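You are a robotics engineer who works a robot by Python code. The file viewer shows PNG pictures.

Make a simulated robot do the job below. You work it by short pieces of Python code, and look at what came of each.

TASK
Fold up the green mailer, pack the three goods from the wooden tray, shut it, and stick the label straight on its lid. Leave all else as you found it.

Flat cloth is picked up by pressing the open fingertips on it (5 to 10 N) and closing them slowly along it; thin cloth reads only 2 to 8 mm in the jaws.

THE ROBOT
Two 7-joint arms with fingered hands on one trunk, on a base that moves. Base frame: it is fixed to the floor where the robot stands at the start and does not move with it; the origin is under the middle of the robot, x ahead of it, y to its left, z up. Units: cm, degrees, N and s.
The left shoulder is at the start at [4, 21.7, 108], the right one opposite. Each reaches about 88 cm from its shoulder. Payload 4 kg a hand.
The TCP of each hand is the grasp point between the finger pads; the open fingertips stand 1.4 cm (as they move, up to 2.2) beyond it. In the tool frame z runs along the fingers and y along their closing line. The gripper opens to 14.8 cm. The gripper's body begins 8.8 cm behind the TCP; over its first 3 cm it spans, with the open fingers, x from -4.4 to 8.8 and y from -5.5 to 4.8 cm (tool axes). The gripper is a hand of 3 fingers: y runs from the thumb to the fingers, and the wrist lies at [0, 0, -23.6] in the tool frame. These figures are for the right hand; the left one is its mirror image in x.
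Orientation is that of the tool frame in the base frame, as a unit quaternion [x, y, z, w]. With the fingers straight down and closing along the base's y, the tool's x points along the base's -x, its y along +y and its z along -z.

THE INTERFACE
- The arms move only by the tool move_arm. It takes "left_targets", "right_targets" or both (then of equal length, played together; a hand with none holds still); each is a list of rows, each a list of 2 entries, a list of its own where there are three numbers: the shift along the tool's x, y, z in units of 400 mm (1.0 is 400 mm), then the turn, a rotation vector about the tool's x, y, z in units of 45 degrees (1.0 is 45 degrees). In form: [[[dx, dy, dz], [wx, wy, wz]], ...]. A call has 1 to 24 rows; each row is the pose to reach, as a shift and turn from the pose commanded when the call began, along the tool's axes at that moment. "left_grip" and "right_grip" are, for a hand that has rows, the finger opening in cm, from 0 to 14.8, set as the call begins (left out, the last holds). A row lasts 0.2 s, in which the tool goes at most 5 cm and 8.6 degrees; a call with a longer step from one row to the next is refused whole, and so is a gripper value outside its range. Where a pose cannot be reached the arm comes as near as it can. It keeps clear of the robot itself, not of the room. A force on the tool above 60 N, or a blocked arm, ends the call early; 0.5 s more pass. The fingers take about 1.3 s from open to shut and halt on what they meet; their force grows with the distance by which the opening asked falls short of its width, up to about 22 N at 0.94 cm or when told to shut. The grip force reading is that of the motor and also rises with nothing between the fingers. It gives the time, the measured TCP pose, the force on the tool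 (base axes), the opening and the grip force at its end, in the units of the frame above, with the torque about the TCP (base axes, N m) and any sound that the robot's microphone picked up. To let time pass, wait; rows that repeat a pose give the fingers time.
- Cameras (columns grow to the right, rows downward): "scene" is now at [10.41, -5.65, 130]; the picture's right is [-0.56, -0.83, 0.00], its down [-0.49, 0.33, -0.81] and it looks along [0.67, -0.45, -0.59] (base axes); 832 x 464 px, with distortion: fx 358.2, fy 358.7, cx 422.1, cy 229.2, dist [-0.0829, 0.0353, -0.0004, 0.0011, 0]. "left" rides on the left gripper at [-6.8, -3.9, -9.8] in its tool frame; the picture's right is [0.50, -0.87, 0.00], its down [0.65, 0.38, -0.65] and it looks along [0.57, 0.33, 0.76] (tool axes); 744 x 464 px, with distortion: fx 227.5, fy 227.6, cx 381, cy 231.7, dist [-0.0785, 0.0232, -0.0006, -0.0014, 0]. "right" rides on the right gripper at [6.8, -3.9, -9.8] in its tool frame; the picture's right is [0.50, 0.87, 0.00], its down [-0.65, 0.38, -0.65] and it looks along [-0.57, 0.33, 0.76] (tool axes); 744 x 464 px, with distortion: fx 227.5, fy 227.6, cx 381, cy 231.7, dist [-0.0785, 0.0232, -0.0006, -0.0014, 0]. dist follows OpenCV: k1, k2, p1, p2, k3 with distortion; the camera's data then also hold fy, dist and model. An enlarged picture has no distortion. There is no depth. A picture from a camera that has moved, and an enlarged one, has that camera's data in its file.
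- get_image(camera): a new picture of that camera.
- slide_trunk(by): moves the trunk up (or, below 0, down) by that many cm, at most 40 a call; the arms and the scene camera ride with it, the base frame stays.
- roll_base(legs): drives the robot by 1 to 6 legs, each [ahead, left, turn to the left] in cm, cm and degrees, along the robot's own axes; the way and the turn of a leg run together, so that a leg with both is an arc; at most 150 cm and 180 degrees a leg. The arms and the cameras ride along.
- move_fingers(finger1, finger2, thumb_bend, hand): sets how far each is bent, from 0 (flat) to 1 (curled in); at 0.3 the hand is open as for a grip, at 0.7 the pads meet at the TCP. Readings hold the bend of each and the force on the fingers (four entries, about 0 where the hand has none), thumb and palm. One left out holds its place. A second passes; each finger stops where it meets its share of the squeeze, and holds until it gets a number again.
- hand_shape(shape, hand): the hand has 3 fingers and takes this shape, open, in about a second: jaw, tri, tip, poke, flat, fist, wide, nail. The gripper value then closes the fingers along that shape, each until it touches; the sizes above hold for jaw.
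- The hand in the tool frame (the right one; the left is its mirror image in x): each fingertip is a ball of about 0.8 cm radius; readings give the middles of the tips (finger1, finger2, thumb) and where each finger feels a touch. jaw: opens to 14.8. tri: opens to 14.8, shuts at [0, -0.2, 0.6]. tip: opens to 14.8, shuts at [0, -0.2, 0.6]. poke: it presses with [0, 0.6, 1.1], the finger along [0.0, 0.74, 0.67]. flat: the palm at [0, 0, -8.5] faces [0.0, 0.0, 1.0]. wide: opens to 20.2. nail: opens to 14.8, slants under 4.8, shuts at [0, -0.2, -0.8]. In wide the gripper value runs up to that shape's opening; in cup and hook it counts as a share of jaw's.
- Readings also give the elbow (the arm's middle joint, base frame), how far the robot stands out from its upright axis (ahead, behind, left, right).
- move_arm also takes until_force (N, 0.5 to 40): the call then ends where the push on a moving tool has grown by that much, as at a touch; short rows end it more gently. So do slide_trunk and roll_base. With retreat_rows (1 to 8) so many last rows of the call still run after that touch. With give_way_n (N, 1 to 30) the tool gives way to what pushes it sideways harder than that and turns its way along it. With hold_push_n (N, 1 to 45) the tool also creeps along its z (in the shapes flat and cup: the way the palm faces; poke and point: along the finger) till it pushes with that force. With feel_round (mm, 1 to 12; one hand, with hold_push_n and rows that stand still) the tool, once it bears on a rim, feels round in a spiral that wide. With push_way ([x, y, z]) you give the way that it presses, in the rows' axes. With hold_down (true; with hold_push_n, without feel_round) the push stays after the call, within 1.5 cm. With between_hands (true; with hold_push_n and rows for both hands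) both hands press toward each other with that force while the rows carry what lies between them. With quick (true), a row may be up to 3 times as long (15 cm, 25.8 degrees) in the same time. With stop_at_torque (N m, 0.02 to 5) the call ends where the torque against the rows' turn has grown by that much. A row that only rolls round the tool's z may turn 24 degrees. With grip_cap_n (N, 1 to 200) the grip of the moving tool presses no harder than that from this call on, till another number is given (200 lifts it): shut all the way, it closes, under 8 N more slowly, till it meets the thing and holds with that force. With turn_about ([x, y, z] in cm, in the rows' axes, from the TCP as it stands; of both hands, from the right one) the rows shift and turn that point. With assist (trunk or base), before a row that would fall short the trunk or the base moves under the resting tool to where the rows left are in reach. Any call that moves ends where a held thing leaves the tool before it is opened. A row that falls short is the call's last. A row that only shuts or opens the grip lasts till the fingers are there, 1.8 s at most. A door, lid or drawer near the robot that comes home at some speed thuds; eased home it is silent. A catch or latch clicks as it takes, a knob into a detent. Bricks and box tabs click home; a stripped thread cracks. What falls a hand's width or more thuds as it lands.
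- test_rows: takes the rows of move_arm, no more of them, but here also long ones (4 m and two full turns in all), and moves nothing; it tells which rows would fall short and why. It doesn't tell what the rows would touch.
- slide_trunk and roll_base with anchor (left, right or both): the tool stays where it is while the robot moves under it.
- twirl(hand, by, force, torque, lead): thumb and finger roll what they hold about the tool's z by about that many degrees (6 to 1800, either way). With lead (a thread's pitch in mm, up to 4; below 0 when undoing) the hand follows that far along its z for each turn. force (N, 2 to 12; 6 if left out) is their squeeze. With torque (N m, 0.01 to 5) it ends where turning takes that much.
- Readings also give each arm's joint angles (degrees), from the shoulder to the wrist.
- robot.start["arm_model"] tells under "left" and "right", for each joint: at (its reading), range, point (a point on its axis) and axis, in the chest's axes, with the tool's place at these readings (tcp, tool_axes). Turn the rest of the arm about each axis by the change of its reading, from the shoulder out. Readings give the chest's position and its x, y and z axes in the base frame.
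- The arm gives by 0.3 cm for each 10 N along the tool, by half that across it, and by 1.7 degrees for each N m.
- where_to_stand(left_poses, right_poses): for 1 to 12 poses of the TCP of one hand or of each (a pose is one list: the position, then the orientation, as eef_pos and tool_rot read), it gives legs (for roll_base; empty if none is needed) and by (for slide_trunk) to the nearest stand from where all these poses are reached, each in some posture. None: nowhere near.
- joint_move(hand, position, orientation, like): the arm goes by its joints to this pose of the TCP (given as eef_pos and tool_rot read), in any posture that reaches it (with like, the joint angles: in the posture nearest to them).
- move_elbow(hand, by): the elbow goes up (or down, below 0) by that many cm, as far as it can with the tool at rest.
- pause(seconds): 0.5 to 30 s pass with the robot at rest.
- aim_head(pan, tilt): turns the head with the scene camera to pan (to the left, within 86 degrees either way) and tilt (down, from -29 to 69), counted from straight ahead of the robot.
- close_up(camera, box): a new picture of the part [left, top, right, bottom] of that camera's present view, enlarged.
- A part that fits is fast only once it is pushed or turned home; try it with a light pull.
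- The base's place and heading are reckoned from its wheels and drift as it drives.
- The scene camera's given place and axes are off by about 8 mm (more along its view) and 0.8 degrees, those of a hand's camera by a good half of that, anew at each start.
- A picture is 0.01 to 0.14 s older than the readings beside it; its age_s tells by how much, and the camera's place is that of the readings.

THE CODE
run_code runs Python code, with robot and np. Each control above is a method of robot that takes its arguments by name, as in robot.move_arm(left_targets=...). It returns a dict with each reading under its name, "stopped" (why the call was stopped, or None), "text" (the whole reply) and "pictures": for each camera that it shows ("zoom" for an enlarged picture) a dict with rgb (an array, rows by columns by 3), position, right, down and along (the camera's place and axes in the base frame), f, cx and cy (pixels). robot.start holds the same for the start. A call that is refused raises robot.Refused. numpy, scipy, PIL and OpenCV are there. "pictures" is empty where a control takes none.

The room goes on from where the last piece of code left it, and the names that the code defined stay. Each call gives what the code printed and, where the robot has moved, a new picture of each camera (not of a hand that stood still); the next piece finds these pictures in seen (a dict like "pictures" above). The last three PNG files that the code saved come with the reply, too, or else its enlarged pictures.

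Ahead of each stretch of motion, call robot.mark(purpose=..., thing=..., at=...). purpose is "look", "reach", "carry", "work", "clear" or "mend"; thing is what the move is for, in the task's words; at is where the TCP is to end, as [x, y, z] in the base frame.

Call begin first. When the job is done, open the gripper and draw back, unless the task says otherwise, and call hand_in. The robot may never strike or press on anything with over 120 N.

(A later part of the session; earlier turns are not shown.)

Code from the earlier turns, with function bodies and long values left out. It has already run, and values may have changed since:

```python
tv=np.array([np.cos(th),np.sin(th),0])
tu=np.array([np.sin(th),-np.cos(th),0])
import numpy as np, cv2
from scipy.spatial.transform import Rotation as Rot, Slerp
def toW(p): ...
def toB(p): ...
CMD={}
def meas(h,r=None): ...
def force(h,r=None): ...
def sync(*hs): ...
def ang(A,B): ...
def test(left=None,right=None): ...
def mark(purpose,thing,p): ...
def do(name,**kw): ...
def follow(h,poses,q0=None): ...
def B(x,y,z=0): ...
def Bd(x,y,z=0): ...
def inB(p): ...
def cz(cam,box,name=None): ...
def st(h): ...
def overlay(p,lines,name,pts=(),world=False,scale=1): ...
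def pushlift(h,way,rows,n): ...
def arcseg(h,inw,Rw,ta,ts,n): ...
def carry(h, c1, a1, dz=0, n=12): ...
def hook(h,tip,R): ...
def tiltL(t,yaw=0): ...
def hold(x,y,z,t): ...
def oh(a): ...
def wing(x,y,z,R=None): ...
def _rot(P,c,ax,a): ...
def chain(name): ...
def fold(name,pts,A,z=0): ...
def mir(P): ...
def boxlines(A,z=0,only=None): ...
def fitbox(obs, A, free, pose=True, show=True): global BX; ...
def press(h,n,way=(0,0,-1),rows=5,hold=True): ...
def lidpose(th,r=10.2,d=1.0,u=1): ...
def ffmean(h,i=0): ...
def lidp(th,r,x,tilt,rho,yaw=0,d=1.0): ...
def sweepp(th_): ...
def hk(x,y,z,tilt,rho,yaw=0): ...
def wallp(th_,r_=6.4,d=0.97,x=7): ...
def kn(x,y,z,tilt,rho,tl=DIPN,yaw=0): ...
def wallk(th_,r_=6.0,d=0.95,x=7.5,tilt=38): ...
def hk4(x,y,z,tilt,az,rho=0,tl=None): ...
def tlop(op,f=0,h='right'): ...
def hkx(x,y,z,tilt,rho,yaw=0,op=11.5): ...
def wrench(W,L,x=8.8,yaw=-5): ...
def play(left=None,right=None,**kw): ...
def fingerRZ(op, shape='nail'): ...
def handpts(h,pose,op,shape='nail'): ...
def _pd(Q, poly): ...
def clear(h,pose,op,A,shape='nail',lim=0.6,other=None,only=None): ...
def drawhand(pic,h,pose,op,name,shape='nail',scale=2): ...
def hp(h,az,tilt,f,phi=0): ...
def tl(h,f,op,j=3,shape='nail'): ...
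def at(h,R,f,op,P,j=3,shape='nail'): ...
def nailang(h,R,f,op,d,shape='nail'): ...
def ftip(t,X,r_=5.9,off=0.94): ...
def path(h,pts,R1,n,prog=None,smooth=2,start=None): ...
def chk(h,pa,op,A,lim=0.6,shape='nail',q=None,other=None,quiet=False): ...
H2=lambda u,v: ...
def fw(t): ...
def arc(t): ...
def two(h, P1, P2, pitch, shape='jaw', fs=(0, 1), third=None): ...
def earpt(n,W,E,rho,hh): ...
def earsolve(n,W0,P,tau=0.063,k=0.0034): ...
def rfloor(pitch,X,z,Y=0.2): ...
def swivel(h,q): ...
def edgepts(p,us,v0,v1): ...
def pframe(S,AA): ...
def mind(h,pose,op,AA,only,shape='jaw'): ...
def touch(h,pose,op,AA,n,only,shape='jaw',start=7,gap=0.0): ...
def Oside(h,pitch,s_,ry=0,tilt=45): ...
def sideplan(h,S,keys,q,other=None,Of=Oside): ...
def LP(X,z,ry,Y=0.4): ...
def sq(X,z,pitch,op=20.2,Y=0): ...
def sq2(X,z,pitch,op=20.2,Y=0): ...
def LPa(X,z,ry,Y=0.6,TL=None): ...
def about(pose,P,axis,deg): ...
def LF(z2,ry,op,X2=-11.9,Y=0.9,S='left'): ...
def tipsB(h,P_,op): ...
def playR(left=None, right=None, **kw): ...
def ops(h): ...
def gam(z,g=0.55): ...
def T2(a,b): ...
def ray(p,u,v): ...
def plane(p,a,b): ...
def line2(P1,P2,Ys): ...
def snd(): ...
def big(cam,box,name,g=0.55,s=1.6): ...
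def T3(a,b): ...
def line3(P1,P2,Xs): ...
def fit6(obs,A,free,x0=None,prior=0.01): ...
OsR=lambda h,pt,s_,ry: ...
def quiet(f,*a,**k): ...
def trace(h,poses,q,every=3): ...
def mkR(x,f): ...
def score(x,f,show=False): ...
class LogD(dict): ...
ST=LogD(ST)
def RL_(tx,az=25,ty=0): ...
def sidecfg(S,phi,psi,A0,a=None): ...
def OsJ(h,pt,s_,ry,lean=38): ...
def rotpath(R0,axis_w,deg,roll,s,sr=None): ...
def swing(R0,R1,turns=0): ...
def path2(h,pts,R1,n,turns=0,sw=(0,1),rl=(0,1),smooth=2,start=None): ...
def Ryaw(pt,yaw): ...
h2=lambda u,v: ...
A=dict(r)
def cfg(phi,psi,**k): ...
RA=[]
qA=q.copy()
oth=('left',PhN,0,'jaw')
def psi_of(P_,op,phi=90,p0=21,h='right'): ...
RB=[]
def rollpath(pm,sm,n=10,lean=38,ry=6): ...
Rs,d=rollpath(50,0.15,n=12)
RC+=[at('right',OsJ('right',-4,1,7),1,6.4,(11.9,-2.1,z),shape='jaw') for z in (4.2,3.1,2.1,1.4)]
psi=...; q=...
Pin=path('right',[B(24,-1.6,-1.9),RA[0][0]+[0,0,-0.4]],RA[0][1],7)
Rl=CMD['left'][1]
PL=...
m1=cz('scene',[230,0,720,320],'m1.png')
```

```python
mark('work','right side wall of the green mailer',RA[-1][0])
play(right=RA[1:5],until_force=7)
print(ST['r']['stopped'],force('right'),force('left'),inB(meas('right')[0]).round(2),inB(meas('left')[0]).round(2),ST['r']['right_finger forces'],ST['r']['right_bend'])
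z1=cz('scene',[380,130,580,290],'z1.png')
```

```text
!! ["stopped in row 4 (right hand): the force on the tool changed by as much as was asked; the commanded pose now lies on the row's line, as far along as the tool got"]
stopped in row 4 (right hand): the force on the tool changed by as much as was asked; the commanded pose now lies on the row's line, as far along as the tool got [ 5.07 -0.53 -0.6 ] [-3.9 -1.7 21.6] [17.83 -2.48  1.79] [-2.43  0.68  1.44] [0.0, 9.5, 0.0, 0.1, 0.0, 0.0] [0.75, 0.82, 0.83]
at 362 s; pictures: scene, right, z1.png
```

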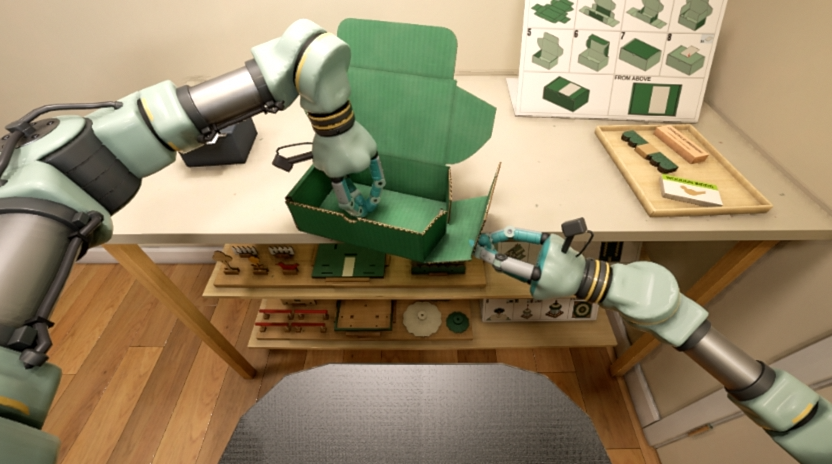

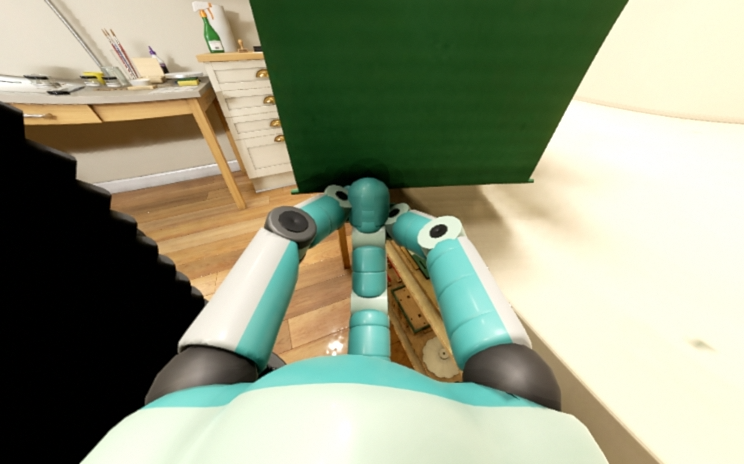

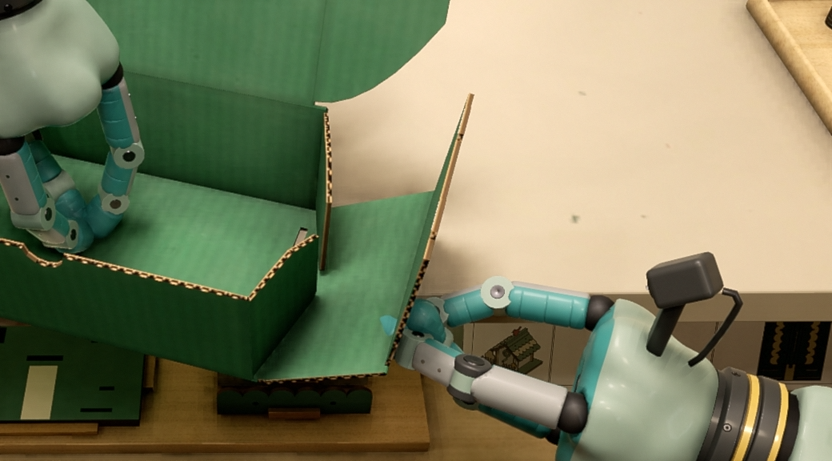

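```python
print(ST['r']['text'])
z2=cz('scene',[455,215,515,275],'z2.png')
r1=big('right',[270,140,470,270],'r1.png',0.6,1)
P_=meas('right');print([inB(P_[0]+P_[1]@np.array(t)).round(2).tolist() for t in ST['r']['right_fingertips']])
obs=[(z1,'F',(10.6,-14.02),(250,299)),(z1,'B',(10.6,14.1),(326,106)),(z1,'sR',(10.85,-6.82),(255,380)),(z1,'sR',(18.25,-6.82),(386,373)),(z1,'sR',(18.25,6.82),(436,190)),(z1,'bR',(26.03,6.08),(470,94)),(z1,'bR',(26.03,-6.08),(426,262)),
(z1,'eFR',(16.81,-12.21),(316,237)),(z1,'eBR',(16.81,12.21),(329,207)),(z1,'eBR',(16.81,7.43),(321,268)),(z1,'base',(10.47,4.94),(308,229))]
A2=fitbox(obs,dict(A,sR=24,aR=20,bR=30),['sR','aR','eFR','eBR','F','B']);overlay(z1,boxlines(A2),'o1.png',scale=2)
print(np.round(fold('sR',[(10.85,0),(18.2,0)],A2),2),np.round(fold('bR',[(18.85,0),(26.03,0)],A2),2))
```

```text
t: 362.0
left_eef_pos: [54.34, -46.83, 86.74]
left_tool_rot: [0.94, -0.335, 0.02, 0.065]
left_ft_force: [-2.1, 3.7, 21.6]
left_still pressing with: 22
left_moment: [0.14, 0.04, 0.03]
left_opening: 0.0
left_gripper_force: 22.5
left_shape: wide
left_bend: [0.7, 0.7, 0.7]
left_finger forces: [0.1, 0.0, 0.0, 0.0, 0.0, 0.1]
left_fingertips: [[-0.56, 0.49, 0.61], [0.48, 0.45, 0.62], [0.11, -0.41, 0.56]]
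left_joint angles: [86.1, 26.8, -79.4, 89.9, -126.0, 112.9, 70.8]
left_elbow: [36.71, -22.48, 106.24]
right_eef_pos: [46.99, -65.98, 87.09]
right_tool_rot: [0.661, 0.259, 0.44, -0.551]
right_ft_force: [0.0, -5.1, -0.6]
right_moment: [0.04, -0.04, 0.0]
right_opening: 0.0
right_gripper_force: 21.9
right_shape: wide
right_bend: [0.75, 0.82, 0.83]
right_finger forces: [0.0, 9.5, 0.0, 0.1, 0.0, 0.0]
right_fingertips: [[-0.66, 0.58, 0.25], [1.42, -0.84, -0.65], [-0.04, -0.29, 0.6]]
right_touch: [-, [0.87, -1.09, -0.31], -]
right_joint angles: [14.9, 49.0, -31.9, 120.7, -70.8, 29.3, -132.0]
right_elbow: [20.62, -107.92, 84.5]
right joints allow a turn about the tool's z of: [360.0, -40.0]
trunk travel left (down, up): [-24.9, 25.6]
robot x, y, heading: [2.74, -61.89, 5.7]
stands out: [59.1, 27.6, 42.5, 56.4]
chest position: [2.74, -61.55, 107.87]
chest axes: [[0.9947, 0.103, -0.0015], [-0.103, 0.9947, 0.0012], [0.0016, -0.0011, 1.0]]
head pan, tilt: [0.0, 47.9]
stopped in row 4 (right hand): the force on the tool changed by as much as was asked; the commanded pose now lies on the row's line, as far along as the tool got
[[17.61, -2.28, 0.93], [18.47, -2.55, 3.44], [17.21, -2.69, 1.9]]
pose [ -7.05  31.64 -17.33] {'sR': 26.4, 'aR': 28.4, 'eFR': 71.9, 'eBR': 72.3, 'F': 83.1, 'B': 84.6} res [0.04 0.21 0.07 0.05 0.06 0.09 0.07 0.06 0.19 0.12 0.06]
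[[10.79  0.   -0.01]
 [17.37  0.    3.25]] [[17.67  0.    3.67]
 [18.32  0.   10.82]]
at 362 s; pictures: z2.png, r1.png, o1.png
```

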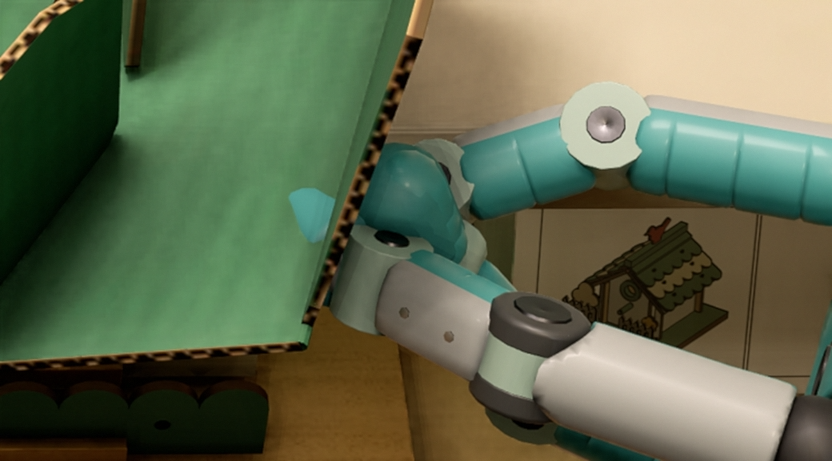

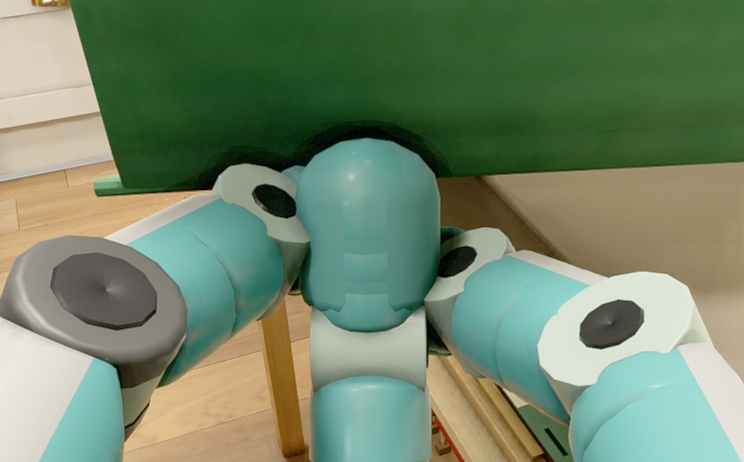

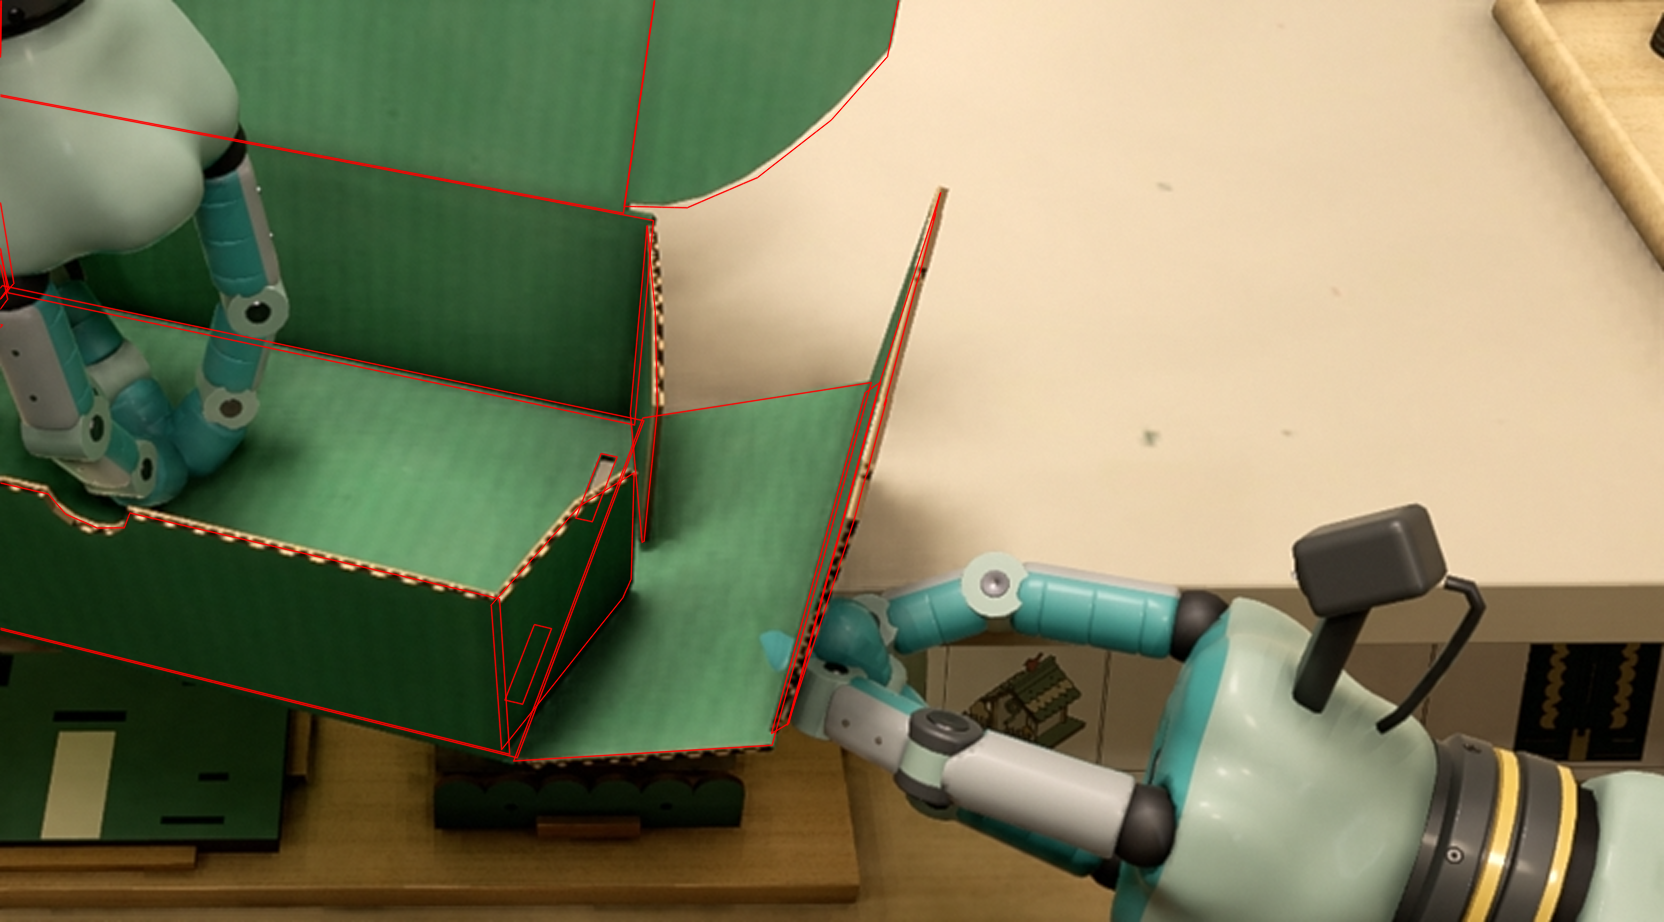

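```python
z2=big('scene',[435,200,475,240],'z2.png',0.7,1)
l2=big('left',[290,270,480,400],'l2.png',0.5,2)
for nm,pts in [('eFR',[(16.4,-7.02,0),(16.4,-7.02,-0.35),(16.81,-7.43,-0.35)]),('eBR',[(16.4,7.02,0),(16.4,7.02,-0.35),(16.81,7.43,-0.35)])]:
    F_=fold(nm,pts,A2);c_,s_=np.cos(np.radians(A2['sR'])),np.sin(np.radians(A2['sR']))
    print(nm,F_.round(2).tolist(),((F_-fold('sR',[(10.85,0,0)],A2)[0])@np.array([-s_,0,c_])).round(2))
```

```text
eFR [[12.23, -1.18, 0.85], [12.57, -1.28, 0.84], [12.69, -0.95, 1.29]] [ 0.13 -0.03  0.32]
eBR [[12.2, 1.14, 0.71], [12.53, 1.25, 0.7], [12.65, 0.9, 1.14]] [ 0.02 -0.14  0.21]
at 362 s; pictures: z2.png, l2.png
```

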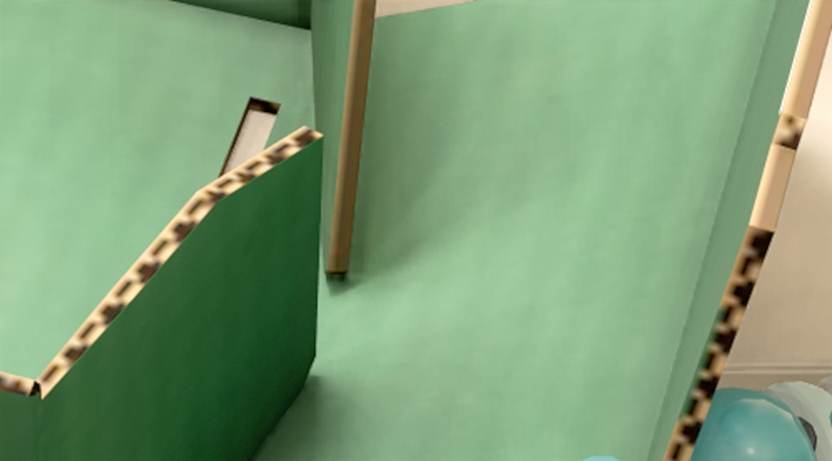

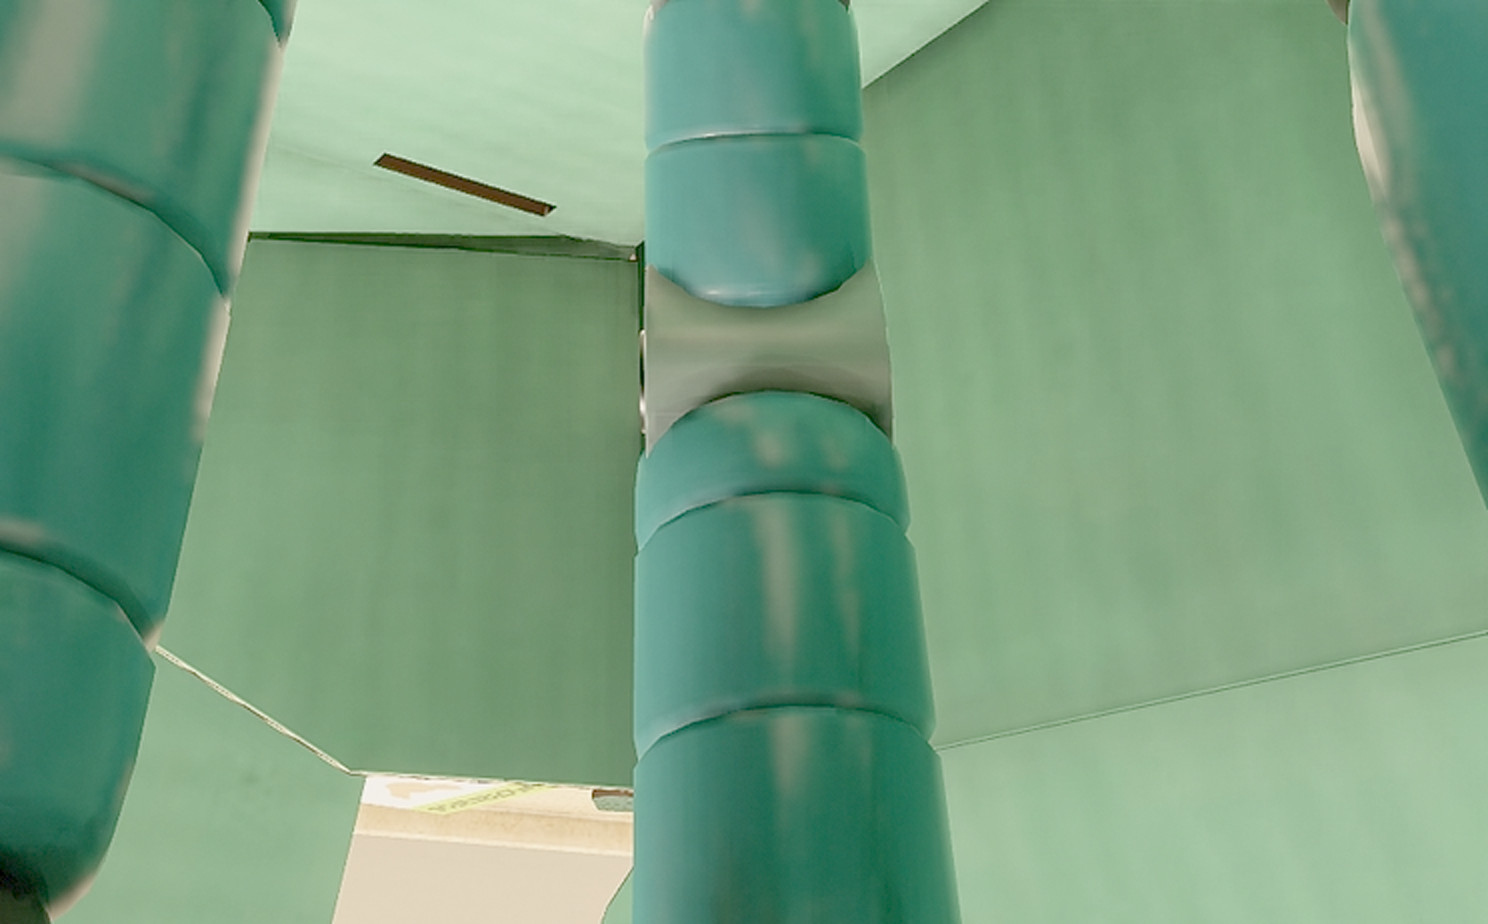

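```python
A.update({k:A2[k] for k in ('F','B')})
def RJ(p,lean=0):
    p_,l_=np.radians(p),np.radians(lean);z=Bd(-np.cos(p_)*np.cos(l_),np.sin(l_),-np.sin(p_)*np.cos(l_));y=Bd(np.sin(p_),0,-np.cos(p_))
    return np.stack([np.cross(y,z),y,z],1)
print(ang(RJ(83,38),OsJ('right',-4,1,7)),ang(RJ(0,5),CMD['right'][1]))
OPV=[3.7,3.7,9.2]
print([tl('right',f,OPV[f],3,'jaw').round(2) for f in range(3)])
def Vpose(phi,p,lean,Y,al=6.2,op=OPV):
    c_,s_=np.cos(np.radians(phi)),np.sin(np.radians(phi));d=np.array([c_,0,s_]);n=np.array([s_,0,-c_]);R_=RJ(p,lean)
    tip=np.array([10.8,Y,0])+al*d+1.2*n
    return at('right',R_,1,op[1],tip,shape='jaw')
q=np.array(ST['r']['right_joint angles']);oth=('left',meas('left'),0,'jaw')
Ro=RJ(-3,5)
Pout=path2('right',[B(19.5,-2.6,-0.6),B(23,-2.8,-3.2)],Ro,7,rl=(0.25,1),smooth=1)
q=chk('right',Pout,0,cfg(8,25),1.0,'jaw',q=q)
print(clear('right',Pout[-1],OPV,cfg(8,25),'jaw',2.0))
Pv0=Vpose(10,-3,5,-5.2)
Pin=path('right',[B(21.6,-2.8,-0.9),B(19.3,-2.8,0.6),Pv0[0]],Ro,5,start=Pout[-1],smooth=1)
psi=25
def show(P_,phi,op):
    global psi,q
    while psi>22 and mind('right',P_,op,cfg(phi,psi-1),['bR'],'jaw')[0]>0: psi-=1
    psi=psi_of(P_,op,phi,p0=psi);q,e=follow('right',[P_],q);o,d,n=pframe('R',cfg(phi,psi));T=tipsB('right',P_,op)
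    print(phi,psi,'al',round((T[2]-o)@d,1),T.round(1).tolist(),q.round().astype(int).tolist(),round(e,2),{k:v[:2] for k,v in clear('right',P_,op,cfg(phi,psi),'jaw',0.9,other=oth).items() if '>e' not in k or v[0]<0.3})
for P_ in Pin: show(P_,10,OPV)
KV=[(18,0,5,-5.2),(26,4,5,-5.2),(34,9,5,-5.1),(42,15,6,-4.9),(51,23,9,-4.5),(60,32,13,-4),(69,41,18,-3.5),(77,50,23,-3),(84,58,28,-2.6),(90,66,32,-2.2)]
RV=[Vpose(*k,al=6.2 if k[0]<60 else 5.9) for k in KV]
for k,P_ in zip(KV,RV): show(P_,k[0],OPV)
```

```text
3.626572196496855e-14 60.00985635844253
[array([2.29, 1.32, 0.6 ]), array([-2.29,  1.32,  0.6 ]), array([-0. , -5.4,  0.6])]
  r 0 [18.3 -2.9  1.1] 0.0 {'f1>sR': (-0.25, 'tip', 'in'), 'f2>sR': (-0.45, 'tip', 'out'), 'f3>sR': (-0.23, 'tip', 'in'), 'f1>aR': (-0.21, 'tip', 'in'), 'f2>aR': (-0.25, 'tip', 'out'), 'f3>aR': (-0.14, 'tip', 'in'), 'f1>bR': (-0.96, 'mid', 'out'), 'f2>bR': (0.32, 'tip', 'out'), 'f3>bR': (-0.88, 'mid', 'in')}
  r 1 [18.9 -2.7  0.3] 0.0 {'f1>sR': (-0.61, 'tip', 'out'), 'f2>sR': (0.49, 'tip', 'out'), 'f3>sR': (-0.7, 'tip', 'out'), 'f1>aR': (-0.74, 'dist', 'out'), 'f2>aR': (0.49, 'tip', 'out'), 'f3>aR': (-0.88, 'dist', 'out'), 'f1>bR': (-0.76, 'dist', 'out'), 'f2>bR': (0.71, 'tip', 'out'), 'f3>bR': (-0.87, 'dist', 'out')}
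  r 2 [19.7 -2.7 -0.6] 0.0 {'f1>sR': (0.71, 'tip', 'out'), 'f3>sR': (0.37, 'tip', 'out'), 'f1>aR': (0.6, 'tip', 'out'), 'f3>aR': (0.12, 'dist', 'out'), 'f1>bR': (0.6, 'tip', 'out'), 'f3>bR': (0.02, 'dist', 'out')}
  r 3 [20.6 -2.7 -1.4] 0.0 {'f3>bR': (0.92, 'dist', 'out')}
right end q [   6.   51.  -29.  109.  -45.   41. -109.] worst 0.0 elbow [ 49. -11.  84.]
{'f3>bR': (0.22, 'tip', 'out'), 'cam>table': (1.67, '')}
10 33 al 3.7 [[21.9, -0.5, -3.5], [21.5, -5.0, -3.5], [22.1, -2.7, 3.2]] [7, 51, -29, 111, -45, 39, -107] 0.0 {'f3>bR': (0.03, 'tip')}
10 54 al 3.7 [[21.0, -0.5, -2.4], [20.6, -5.0, -2.3], [21.2, -2.7, 4.4]] [10, 52, -31, 113, -45, 36, -103] 0.0 {'f3>bR': (0.01, 'tip')}
10 76 al 4.0 [[19.7, -0.5, -1.3], [19.3, -5.1, -1.3], [19.8, -2.8, 5.4]] [12, 52, -34, 115, -46, 32, -100] 0.0 {'f3>bR': (-0.0, 'tip')}
10 93 al 4.5 [[18.4, -0.5, -0.6], [18.0, -5.1, -0.5], [18.6, -2.8, 6.2]] [15, 51, -36, 116, -47, 29, -96] 0.0 {'f1>sR': (0.79, 'tip'), 'f2>sR': (0.7, 'tip'), 'f1>aR': (0.79, 'tip'), 'f2>aR': (0.74, 'tip'), 'f3>bR': (0.07, 'tip')}
10 101 al 5.0 [[17.5, -0.6, -0.1], [17.1, -5.2, -0.1], [17.7, -2.9, 6.6]] [17, 51, -38, 117, -48, 27, -94] 0.0 {'f1>sR': (0.2, 'tip'), 'f2>sR': (0.11, 'tip'), 'f1>aR': (0.45, 'tip'), 'f2>aR': (0.6, 'dist'), 'f3>bR': (0.01, 'tip')}
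18 95 al 4.9 [[17.5, -0.6, 0.8], [17.1, -5.2, 0.8], [17.3, -2.9, 7.5]] [22, 55, -44, 119, -50, 22, -87] 0.0 {'f1>sR': (0.24, 'tip'), 'f2>sR': (0.11, 'tip'), 'f1>aR': (0.47, 'tip'), 'f2>aR': (0.62, 'tip'), 'f3>bR': (0.03, 'tip')}
26 90 al 4.8 [[17.3, -0.6, 1.7], [16.9, -5.2, 1.6], [16.6, -2.9, 8.4]] [32, 59, -53, 122, -53, 17, -76] 0.0 {'f1>sR': (0.26, 'tip'), 'f2>sR': (0.11, 'tip'), 'f1>aR': (0.48, 'tip'), 'f2>aR': (0.61, 'tip'), 'f3>bR': (0.05, 'tip')}
34 86 al 4.8 [[17.0, -0.5, 2.5], [16.6, -5.1, 2.5], [15.8, -2.8, 9.1]] [50, 63, -72, 125, -59, 10, -62] 0.01 {'f1>sR': (0.29, 'tip'), 'f2>sR': (0.12, 'tip'), 'f1>aR': (0.5, 'tip'), 'f2>aR': (0.59, 'tip'), 'f3>bR': (0.06, 'tip')}
42 83 al 4.7 [[16.7, -0.3, 3.4], [16.2, -4.9, 3.3], [14.7, -2.6, 9.8]] [50, 61, -65, 128, -103, 20, -21] 0.01 {'f1>sR': (0.34, 'tip'), 'f2>sR': (0.12, 'tip'), 'f1>aR': (0.5, 'tip'), 'f2>aR': (0.58, 'tip'), 'f3>bR': (0.08, 'tip')}
51 80 al 4.7 [[16.3, 0.0, 4.3], [15.6, -4.5, 4.1], [13.3, -2.2, 10.4]] [53, 58, -62, 132, -124, 37, -5] 0.0 {'f1>sR': (0.47, 'tip'), 'f2>sR': (0.13, 'tip'), 'f1>aR': (0.54, 'tip'), 'f2>aR': (0.58, 'tip'), 'f3>bR': (0.07, 'tip')}
60 81 al 4.5 [[15.7, 0.5, 5.1], [14.8, -4.0, 4.5], [11.7, -1.8, 10.5]] [61, 54, -64, 135, -137, 56, 2] 0.0 {'f1>sR': (0.63, 'tip'), 'f2>sR': (0.15, 'tip'), 'f1>aR': (0.69, 'tip'), 'f2>aR': (0.8, 'tip'), 'f3>bR': (0.03, 'tip')}
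69 79 al 4.5 [[15.1, 0.9, 6.0], [14.0, -3.5, 5.1], [10.2, -1.3, 10.6]] [71, 48, -69, 136, -146, 74, 5] 0.0 {'f1>sR': (0.83, 'tip'), 'f2>sR': (0.16, 'tip'), 'f1>aR': (0.83, 'tip'), 'f2>aR': (0.79, 'tip'), 'f3>bR': (0.07, 'tip')}
77 78 al 4.5 [[14.4, 1.2, 6.9], [13.3, -3.0, 5.5], [8.7, -0.9, 10.5]] [81, 41, -76, 136, -152, 89, 6] 0.0 {'f2>sR': (0.18, 'tip'), 'f2>aR': (0.79, 'tip'), 'f3>bR': (0.07, 'tip')}
84 77 al 4.5 [[13.8, 1.5, 7.6], [12.6, -2.6, 5.7], [7.5, -0.6, 10.2]] [89, 34, -82, 134, -156, 100, 6] 0.0 {'f2>sR': (0.2, 'tip'), 'f2>aR': (0.8, 'tip'), 'f3>bR': (0.07, 'tip')}
90 78 al 4.6 [[13.0, 1.7, 8.1], [12.0, -2.2, 5.9], [6.4, -0.3, 9.7]] [95, 27, -88, 131, -157, 108, 4] 0.0 {'f2>sR': (0.21, 'tip'), 'f2>aR': (0.8, 'tip'), 'f3>bR': (0.08, 'tip')}
at 362 s; pictures: none, as the robot has not moved
```

```python
Pout=path2('right',[B(19.5,-2.6,-0.6),B(23,-3.1,-3.0)],Ro,7,rl=(0.25,1),smooth=1)
RW=[Vpose(90,75,36,-2.1,al=5.5),Vpose(90,83,38,-2.1,al=5.0)]
print(test(right=Pout[2::2]+Pin[2::2]+RV+RW+RC[-4::3])[:300])
mark('mend','right side wall of the green mailer',Pout[-1][0])
playR(right=Pout[:3])
print(ST['r']['stopped'],force('right'),force('left'),ST['r']['right_finger forces'],ST['r']['right_bend'])
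z1=cz('scene',[380,130,580,290],'z1.png')
```

```text
every row is in reach
right fingertips at the last pose, as now bent (base frame): [[50.8, -59.3, 88.7], [52.1, -58.3, 90.8], [51.8, -58.6, 88.9]]
Traceback (most recent call last):
  File "code233", line 4, in <module>
    mark('mend','right side wall of the green mailer',Pout[-1][0])
    ~~~~^^^^^^^^^^^^^^^^^^^^^^^^^^^^^^^^^^^^^^^^^^^^^^^^^^^^^^^^^^
ValueError: setting an array element with a sequence. The requested array has an inhomogeneous shape after 3 dimensions. The detected shape was (2, 2, 3) + inhomogeneous part.
at 362 s; pictures: scene
```

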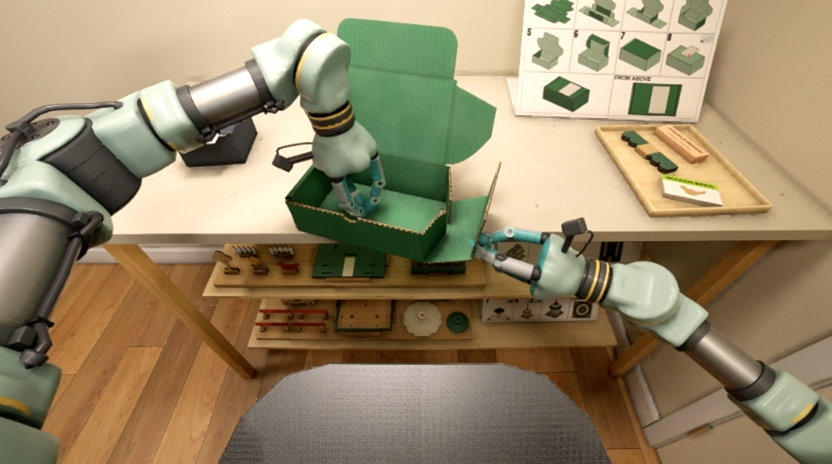

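```python
import types,dis
Rend=RW
G=globals();users={}
def names(c):
    s=set(i.argval for i in dis.get_instructions(c) if i.opname in('LOAD_GLOBAL','LOAD_NAME'))
    for k in c.co_consts:
        if isinstance(k,types.CodeType): s|=names(k)
    return s
for k,f in list(G.items()):
    if isinstance(f,types.FunctionType) and f.__globals__ is G:
        for nme in names(f.__code__):
            if nme in G and not isinstance(G[nme],(types.FunctionType,types.ModuleType,type)): users.setdefault(nme,[]).append(k)
for k,v in users.items(): print(k,type(G[k]).__name__,v[:8])
dis.dis(toW);dis.dis(toB)
```

```text
robot Robot ['zoom', 'test', 'mark', 'do', 'fk', 'ik', 'postures', 'cp']
tv ndarray ['uv']
tu ndarray ['uv']
e0 ndarray ['uv']
OW ndarray ['toW', 'toB']
RW list ['toW', 'toB', 'picW', 'meas', 'force', 'fk', 'jmove']
ST LogD ['meas', 'tips', 'force', 'status', 'do', 'fk', 'follow', 'tipl']
CMD dict ['sync', 'rowsof', 'status', 'play', 'go', 'jmove', 'line', '_status']
BX dict ['B', 'Bd', 'inB', 'st', 'carry', 'fitbox', 'fit6']
FA dict ['hookori', 'fingerpt', 'tl', 'tlop', 'handpts', 'nailang']
CAL dict ['corr']
qa ndarray ['sag']
TLN dict ['hook', 'hk4']
MID ndarray ['hold']
RW0 ndarray ['wing']
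TL8 ndarray ['wing']
TH float ['chain', 'fold', 'clear', 'pframe', 'fn']
PAN dict ['boxlines', 'clear']
p0 ndarray ['arc']
R0 ndarray ['arc']
off float64 ['arc']
A dict ['arc', 'sideplan', 'score', 'cfg']
r_ tuple ['arc']
mid_t ndarray ['rfloor']
top int ['LR']
OPR float ['sideplan', 'LP']
zb dict ['T2']
zc dict ['T2', 'T3']
za dict ['T3']
lo ndarray ['trace']
hi ndarray ['trace']
PL list ['score']
pin ndarray ['score']
oth tuple ['show']
q ndarray ['show']
psi int ['show']
  9           RESUME                   0
              LOAD_GLOBAL              0 (RW)
              LOAD_ATTR                2 (T)
              LOAD_GLOBAL              4 (np)
              LOAD_ATTR                6 (array)
              PUSH_NULL
              LOAD_FAST                0 (p)
              LOAD_GLOBAL              8 (float)
              CALL                     2
              LOAD_GLOBAL             10 (OW)
              BINARY_OP               10 (-)
              BINARY_OP                4 (@)
              RETURN_VALUE
 10           RESUME                   0
              LOAD_GLOBAL              0 (RW)
              LOAD_GLOBAL              2 (np)
              LOAD_ATTR                4 (array)
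              PUSH_NULL
              LOAD_FAST                0 (p)
              LOAD_GLOBAL              6 (float)
              CALL                     2
              BINARY_OP                4 (@)
              LOAD_GLOBAL              8 (OW)
              BINARY_OP                0 (+)
              RETURN_VALUE
at 362 s; pictures: none, as the robot has not moved
```

```python
Rraw=Rot.from_quat(ST['r']['left_tool_rot']).as_matrix()
RWest=Rraw@oth[1][1].T
print(RWest.round(5),tu,tv,np.degrees(np.arctan2(RWest[1,1],RWest[0,1])))
RW=np.array([[np.sin(np.radians(6)),np.cos(np.radians(6)),0],[-np.cos(np.radians(6)),np.sin(np.radians(6)),0],[0,0,1]])
print(meas('left')[0]-oth[1][0],ang(meas('left')[1],oth[1][1]),inB(meas('right')[0]),inB(CMD['right'][0]))
PROT=set(users)
```

```text
[[ 0.1   0.99 -0.  ]
 [-0.99  0.1  -0.  ]
 [ 0.    0.    1.  ]] [ 0.11 -0.99  0.  ] [0.99 0.11 0.  ] 6.000000000000007
[0. 0. 0.] 0.0 [17.87 -2.96  1.79] [17.87 -2.96  1.79]
at 362 s; pictures: none, as the robot has not moved
```

```python
mark('mend','right side wall of the green mailer',Pout[-1][0])
playR(right=Pout[:3])
print(ST['r']['stopped'],force('right'),force('left'),ST['r']['right_finger forces'],ST['r']['right_bend'])
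z1=cz('scene',[380,130,580,290],'z1.png')
```

```text
None [ 0.37 -0.34 -0.4 ] [-2.37 -0.56 22.8 ] [0.0, 0.1, 0.1, 0.0, 0.0, 0.0] [0.72, 0.8, 0.7]
at 364 s; pictures: scene, right, z1.png
```

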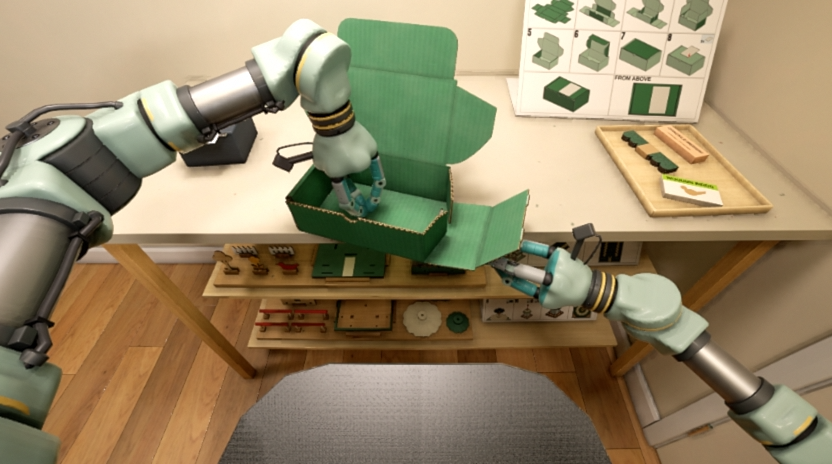

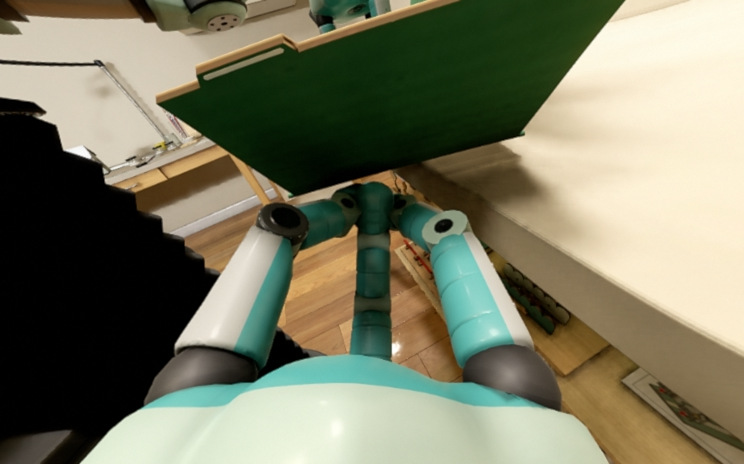

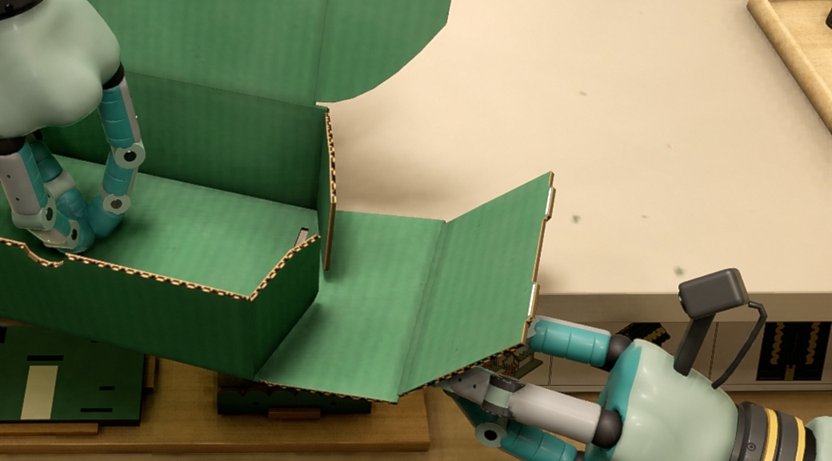

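```python
playR(right=Pout[3:],rg=3.7)
do('move_fingers',hand='right',thumb_bend=0.45)
print(ST['r']['right_bend'],ST['r']['right_fingertips'],force('right'))
mark('reach','right side wall of the green mailer',Pv0[0])
playR(right=Pin)
print(ST['r']['stopped'],force('right'),force('left'),ST['r']['right_finger forces'],ST['r']['right_bend'])
def rt(h):
    P_=meas(h);return [inB(P_[0]+P_[1]@np.array(t)).round(2).tolist() for t in ST['r'][h+'_fingertips']]
print(rt('right'))
z1=cz('scene',[380,130,580,290],'z1.png')
```

```text
[0.6, 0.6, 0.45] [[2.35, 1.35, 0.64], [-2.33, 1.29, 0.59], [0.01, -5.36, 0.61]] [0.15 0.49 1.2 ]
None [ 1.82  0.11 -0.6 ] [-4.36 -0.35 21.9 ] [0.0, 0.0, 0.0, 0.0, 1.4, 0.0] [0.6, 0.6, 0.45]
[[17.31, -0.64, -0.35], [16.99, -5.31, -0.27], [17.55, -2.96, 6.45]]
at 371 s; pictures: scene, right, z1.png
```

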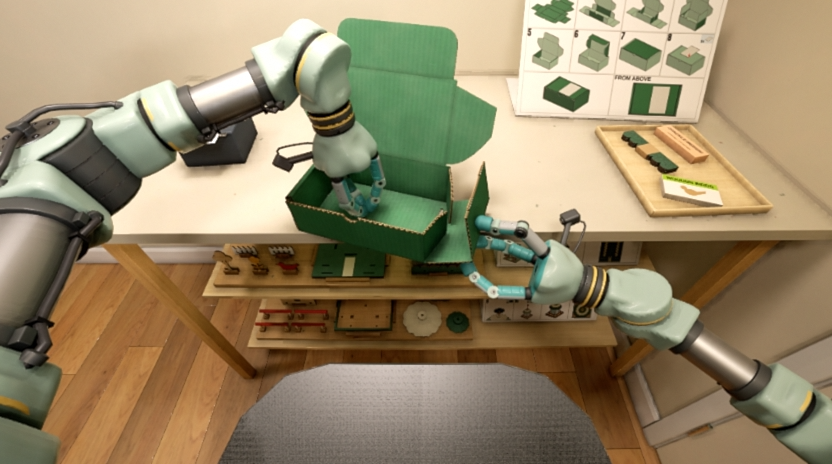

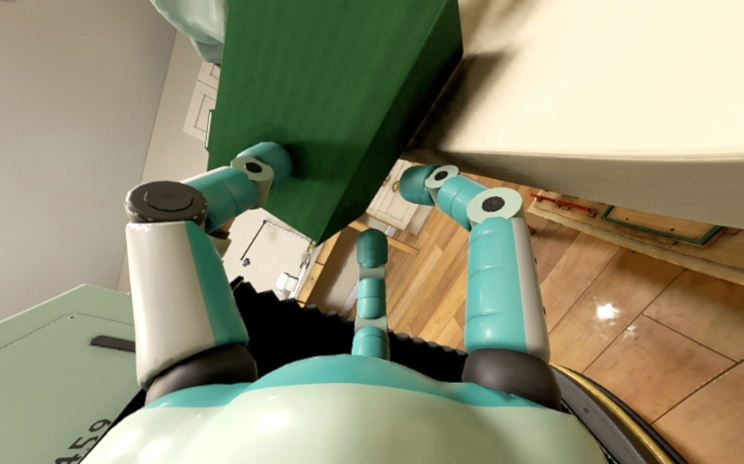

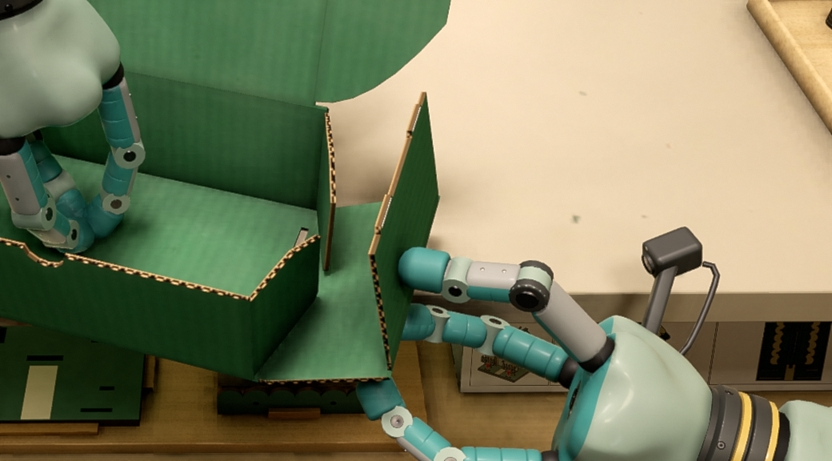

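```python
mark('work','right side wall of the green mailer',RV[-1][0])
play(right=RV[:5],until_force=8)
print(ST['r']['stopped'],force('right'),force('left'),ST['r']['right_finger forces'],ST['r']['right_bend'])
print(rt('right'))
z1=cz('scene',[380,130,580,290],'z1.png')
```

```text
!! ["stopped in row 4 (right hand): the force on the tool changed by as much as was asked; the commanded pose now lies on the row's line, as far along as the tool got"]
stopped in row 4 (right hand): the force on the tool changed by as much as was asked; the commanded pose now lies on the row's line, as far along as the tool got [ 1.85 -0.6  -3.  ] [-3.56 -1.34 22.2 ] [1.6, 2.6, 0.0, 0.0, 1.1, 0.0] [0.59, 0.59, 0.45]
[[17.01, -0.69, 2.12], [16.54, -5.27, 1.88], [15.32, -2.99, 8.98]]
at 373 s; pictures: scene, right, z1.png
```

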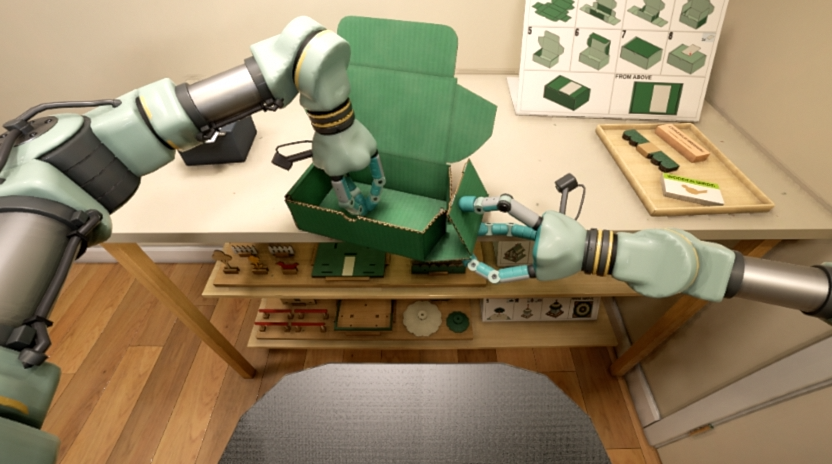

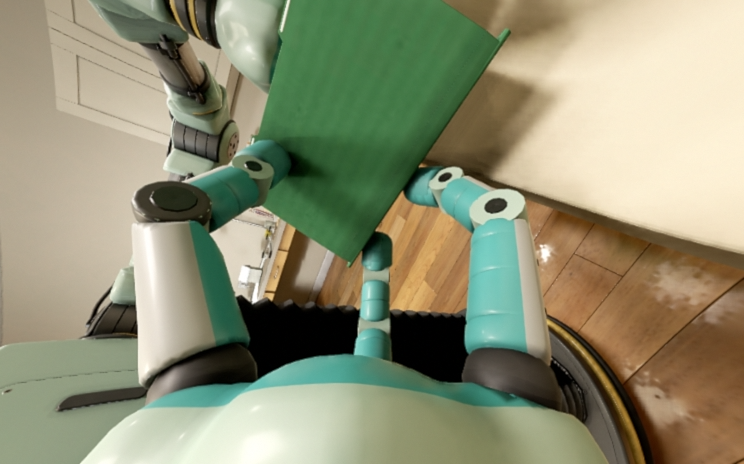

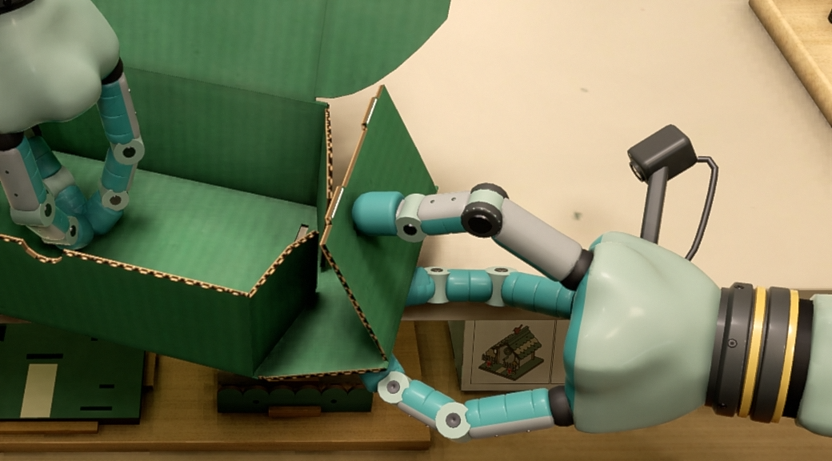

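```python
print(ST['r']['right_joint angles'],inB(CMD['right'][0]).round(2),inB(meas('right')[0]).round(2),inB(RV[2][0]).round(2),inB(RV[3][0]).round(2))
z2=big('scene',[425,180,485,235],'z2.png',0.7,1)
l2=big('scene',[275,150,375,235],'l2.png',0.6,1)
obs=[(z1,'F',(10.6,-14.02),(249,294)),(z1,'B',(10.6,14.1),(326,102)),(z1,'sR',(10.85,-6.82),(254,376)),(z1,'sR',(18.25,-6.82),(386,366)),(z1,'sR',(18.25,6.82),(437,186)),(z1,'bR',(26.03,6.08),(382,87)),(z1,'bR',(26.03,-6.08),(324,244)),
(z1,'eFR',(16.81,-12.21),(315,233)),(z1,'eBR',(16.81,7.43),(321,266)),(z1,'base',(10.47,4.94),(308,226))]
A2=fitbox(obs,dict(A,sR=29,aR=50,bR=40),['sR','aR','eFR','eBR','F','B']);overlay(z1,boxlines(A2),'o1.png',scale=2)
```

```text
[66.4, 63.7, -89.7, 127.7, -75.9, 3.5, -38.6] [17.01 -3.    3.73] [17.01 -3.    3.73] [17.19 -2.87  3.91] [16.68 -2.68  4.75]
pose [ -7.1   31.71 -17.49] {'sR': 27.6, 'aR': 52.4, 'eFR': 72.3, 'eBR': 72.7, 'F': 83.4, 'B': 83.5} res [0.02 0.14 0.09 0.1  0.13 0.02 0.1  0.09 0.07 0.09]
at 373 s; pictures: z2.png, l2.png, o1.png
```

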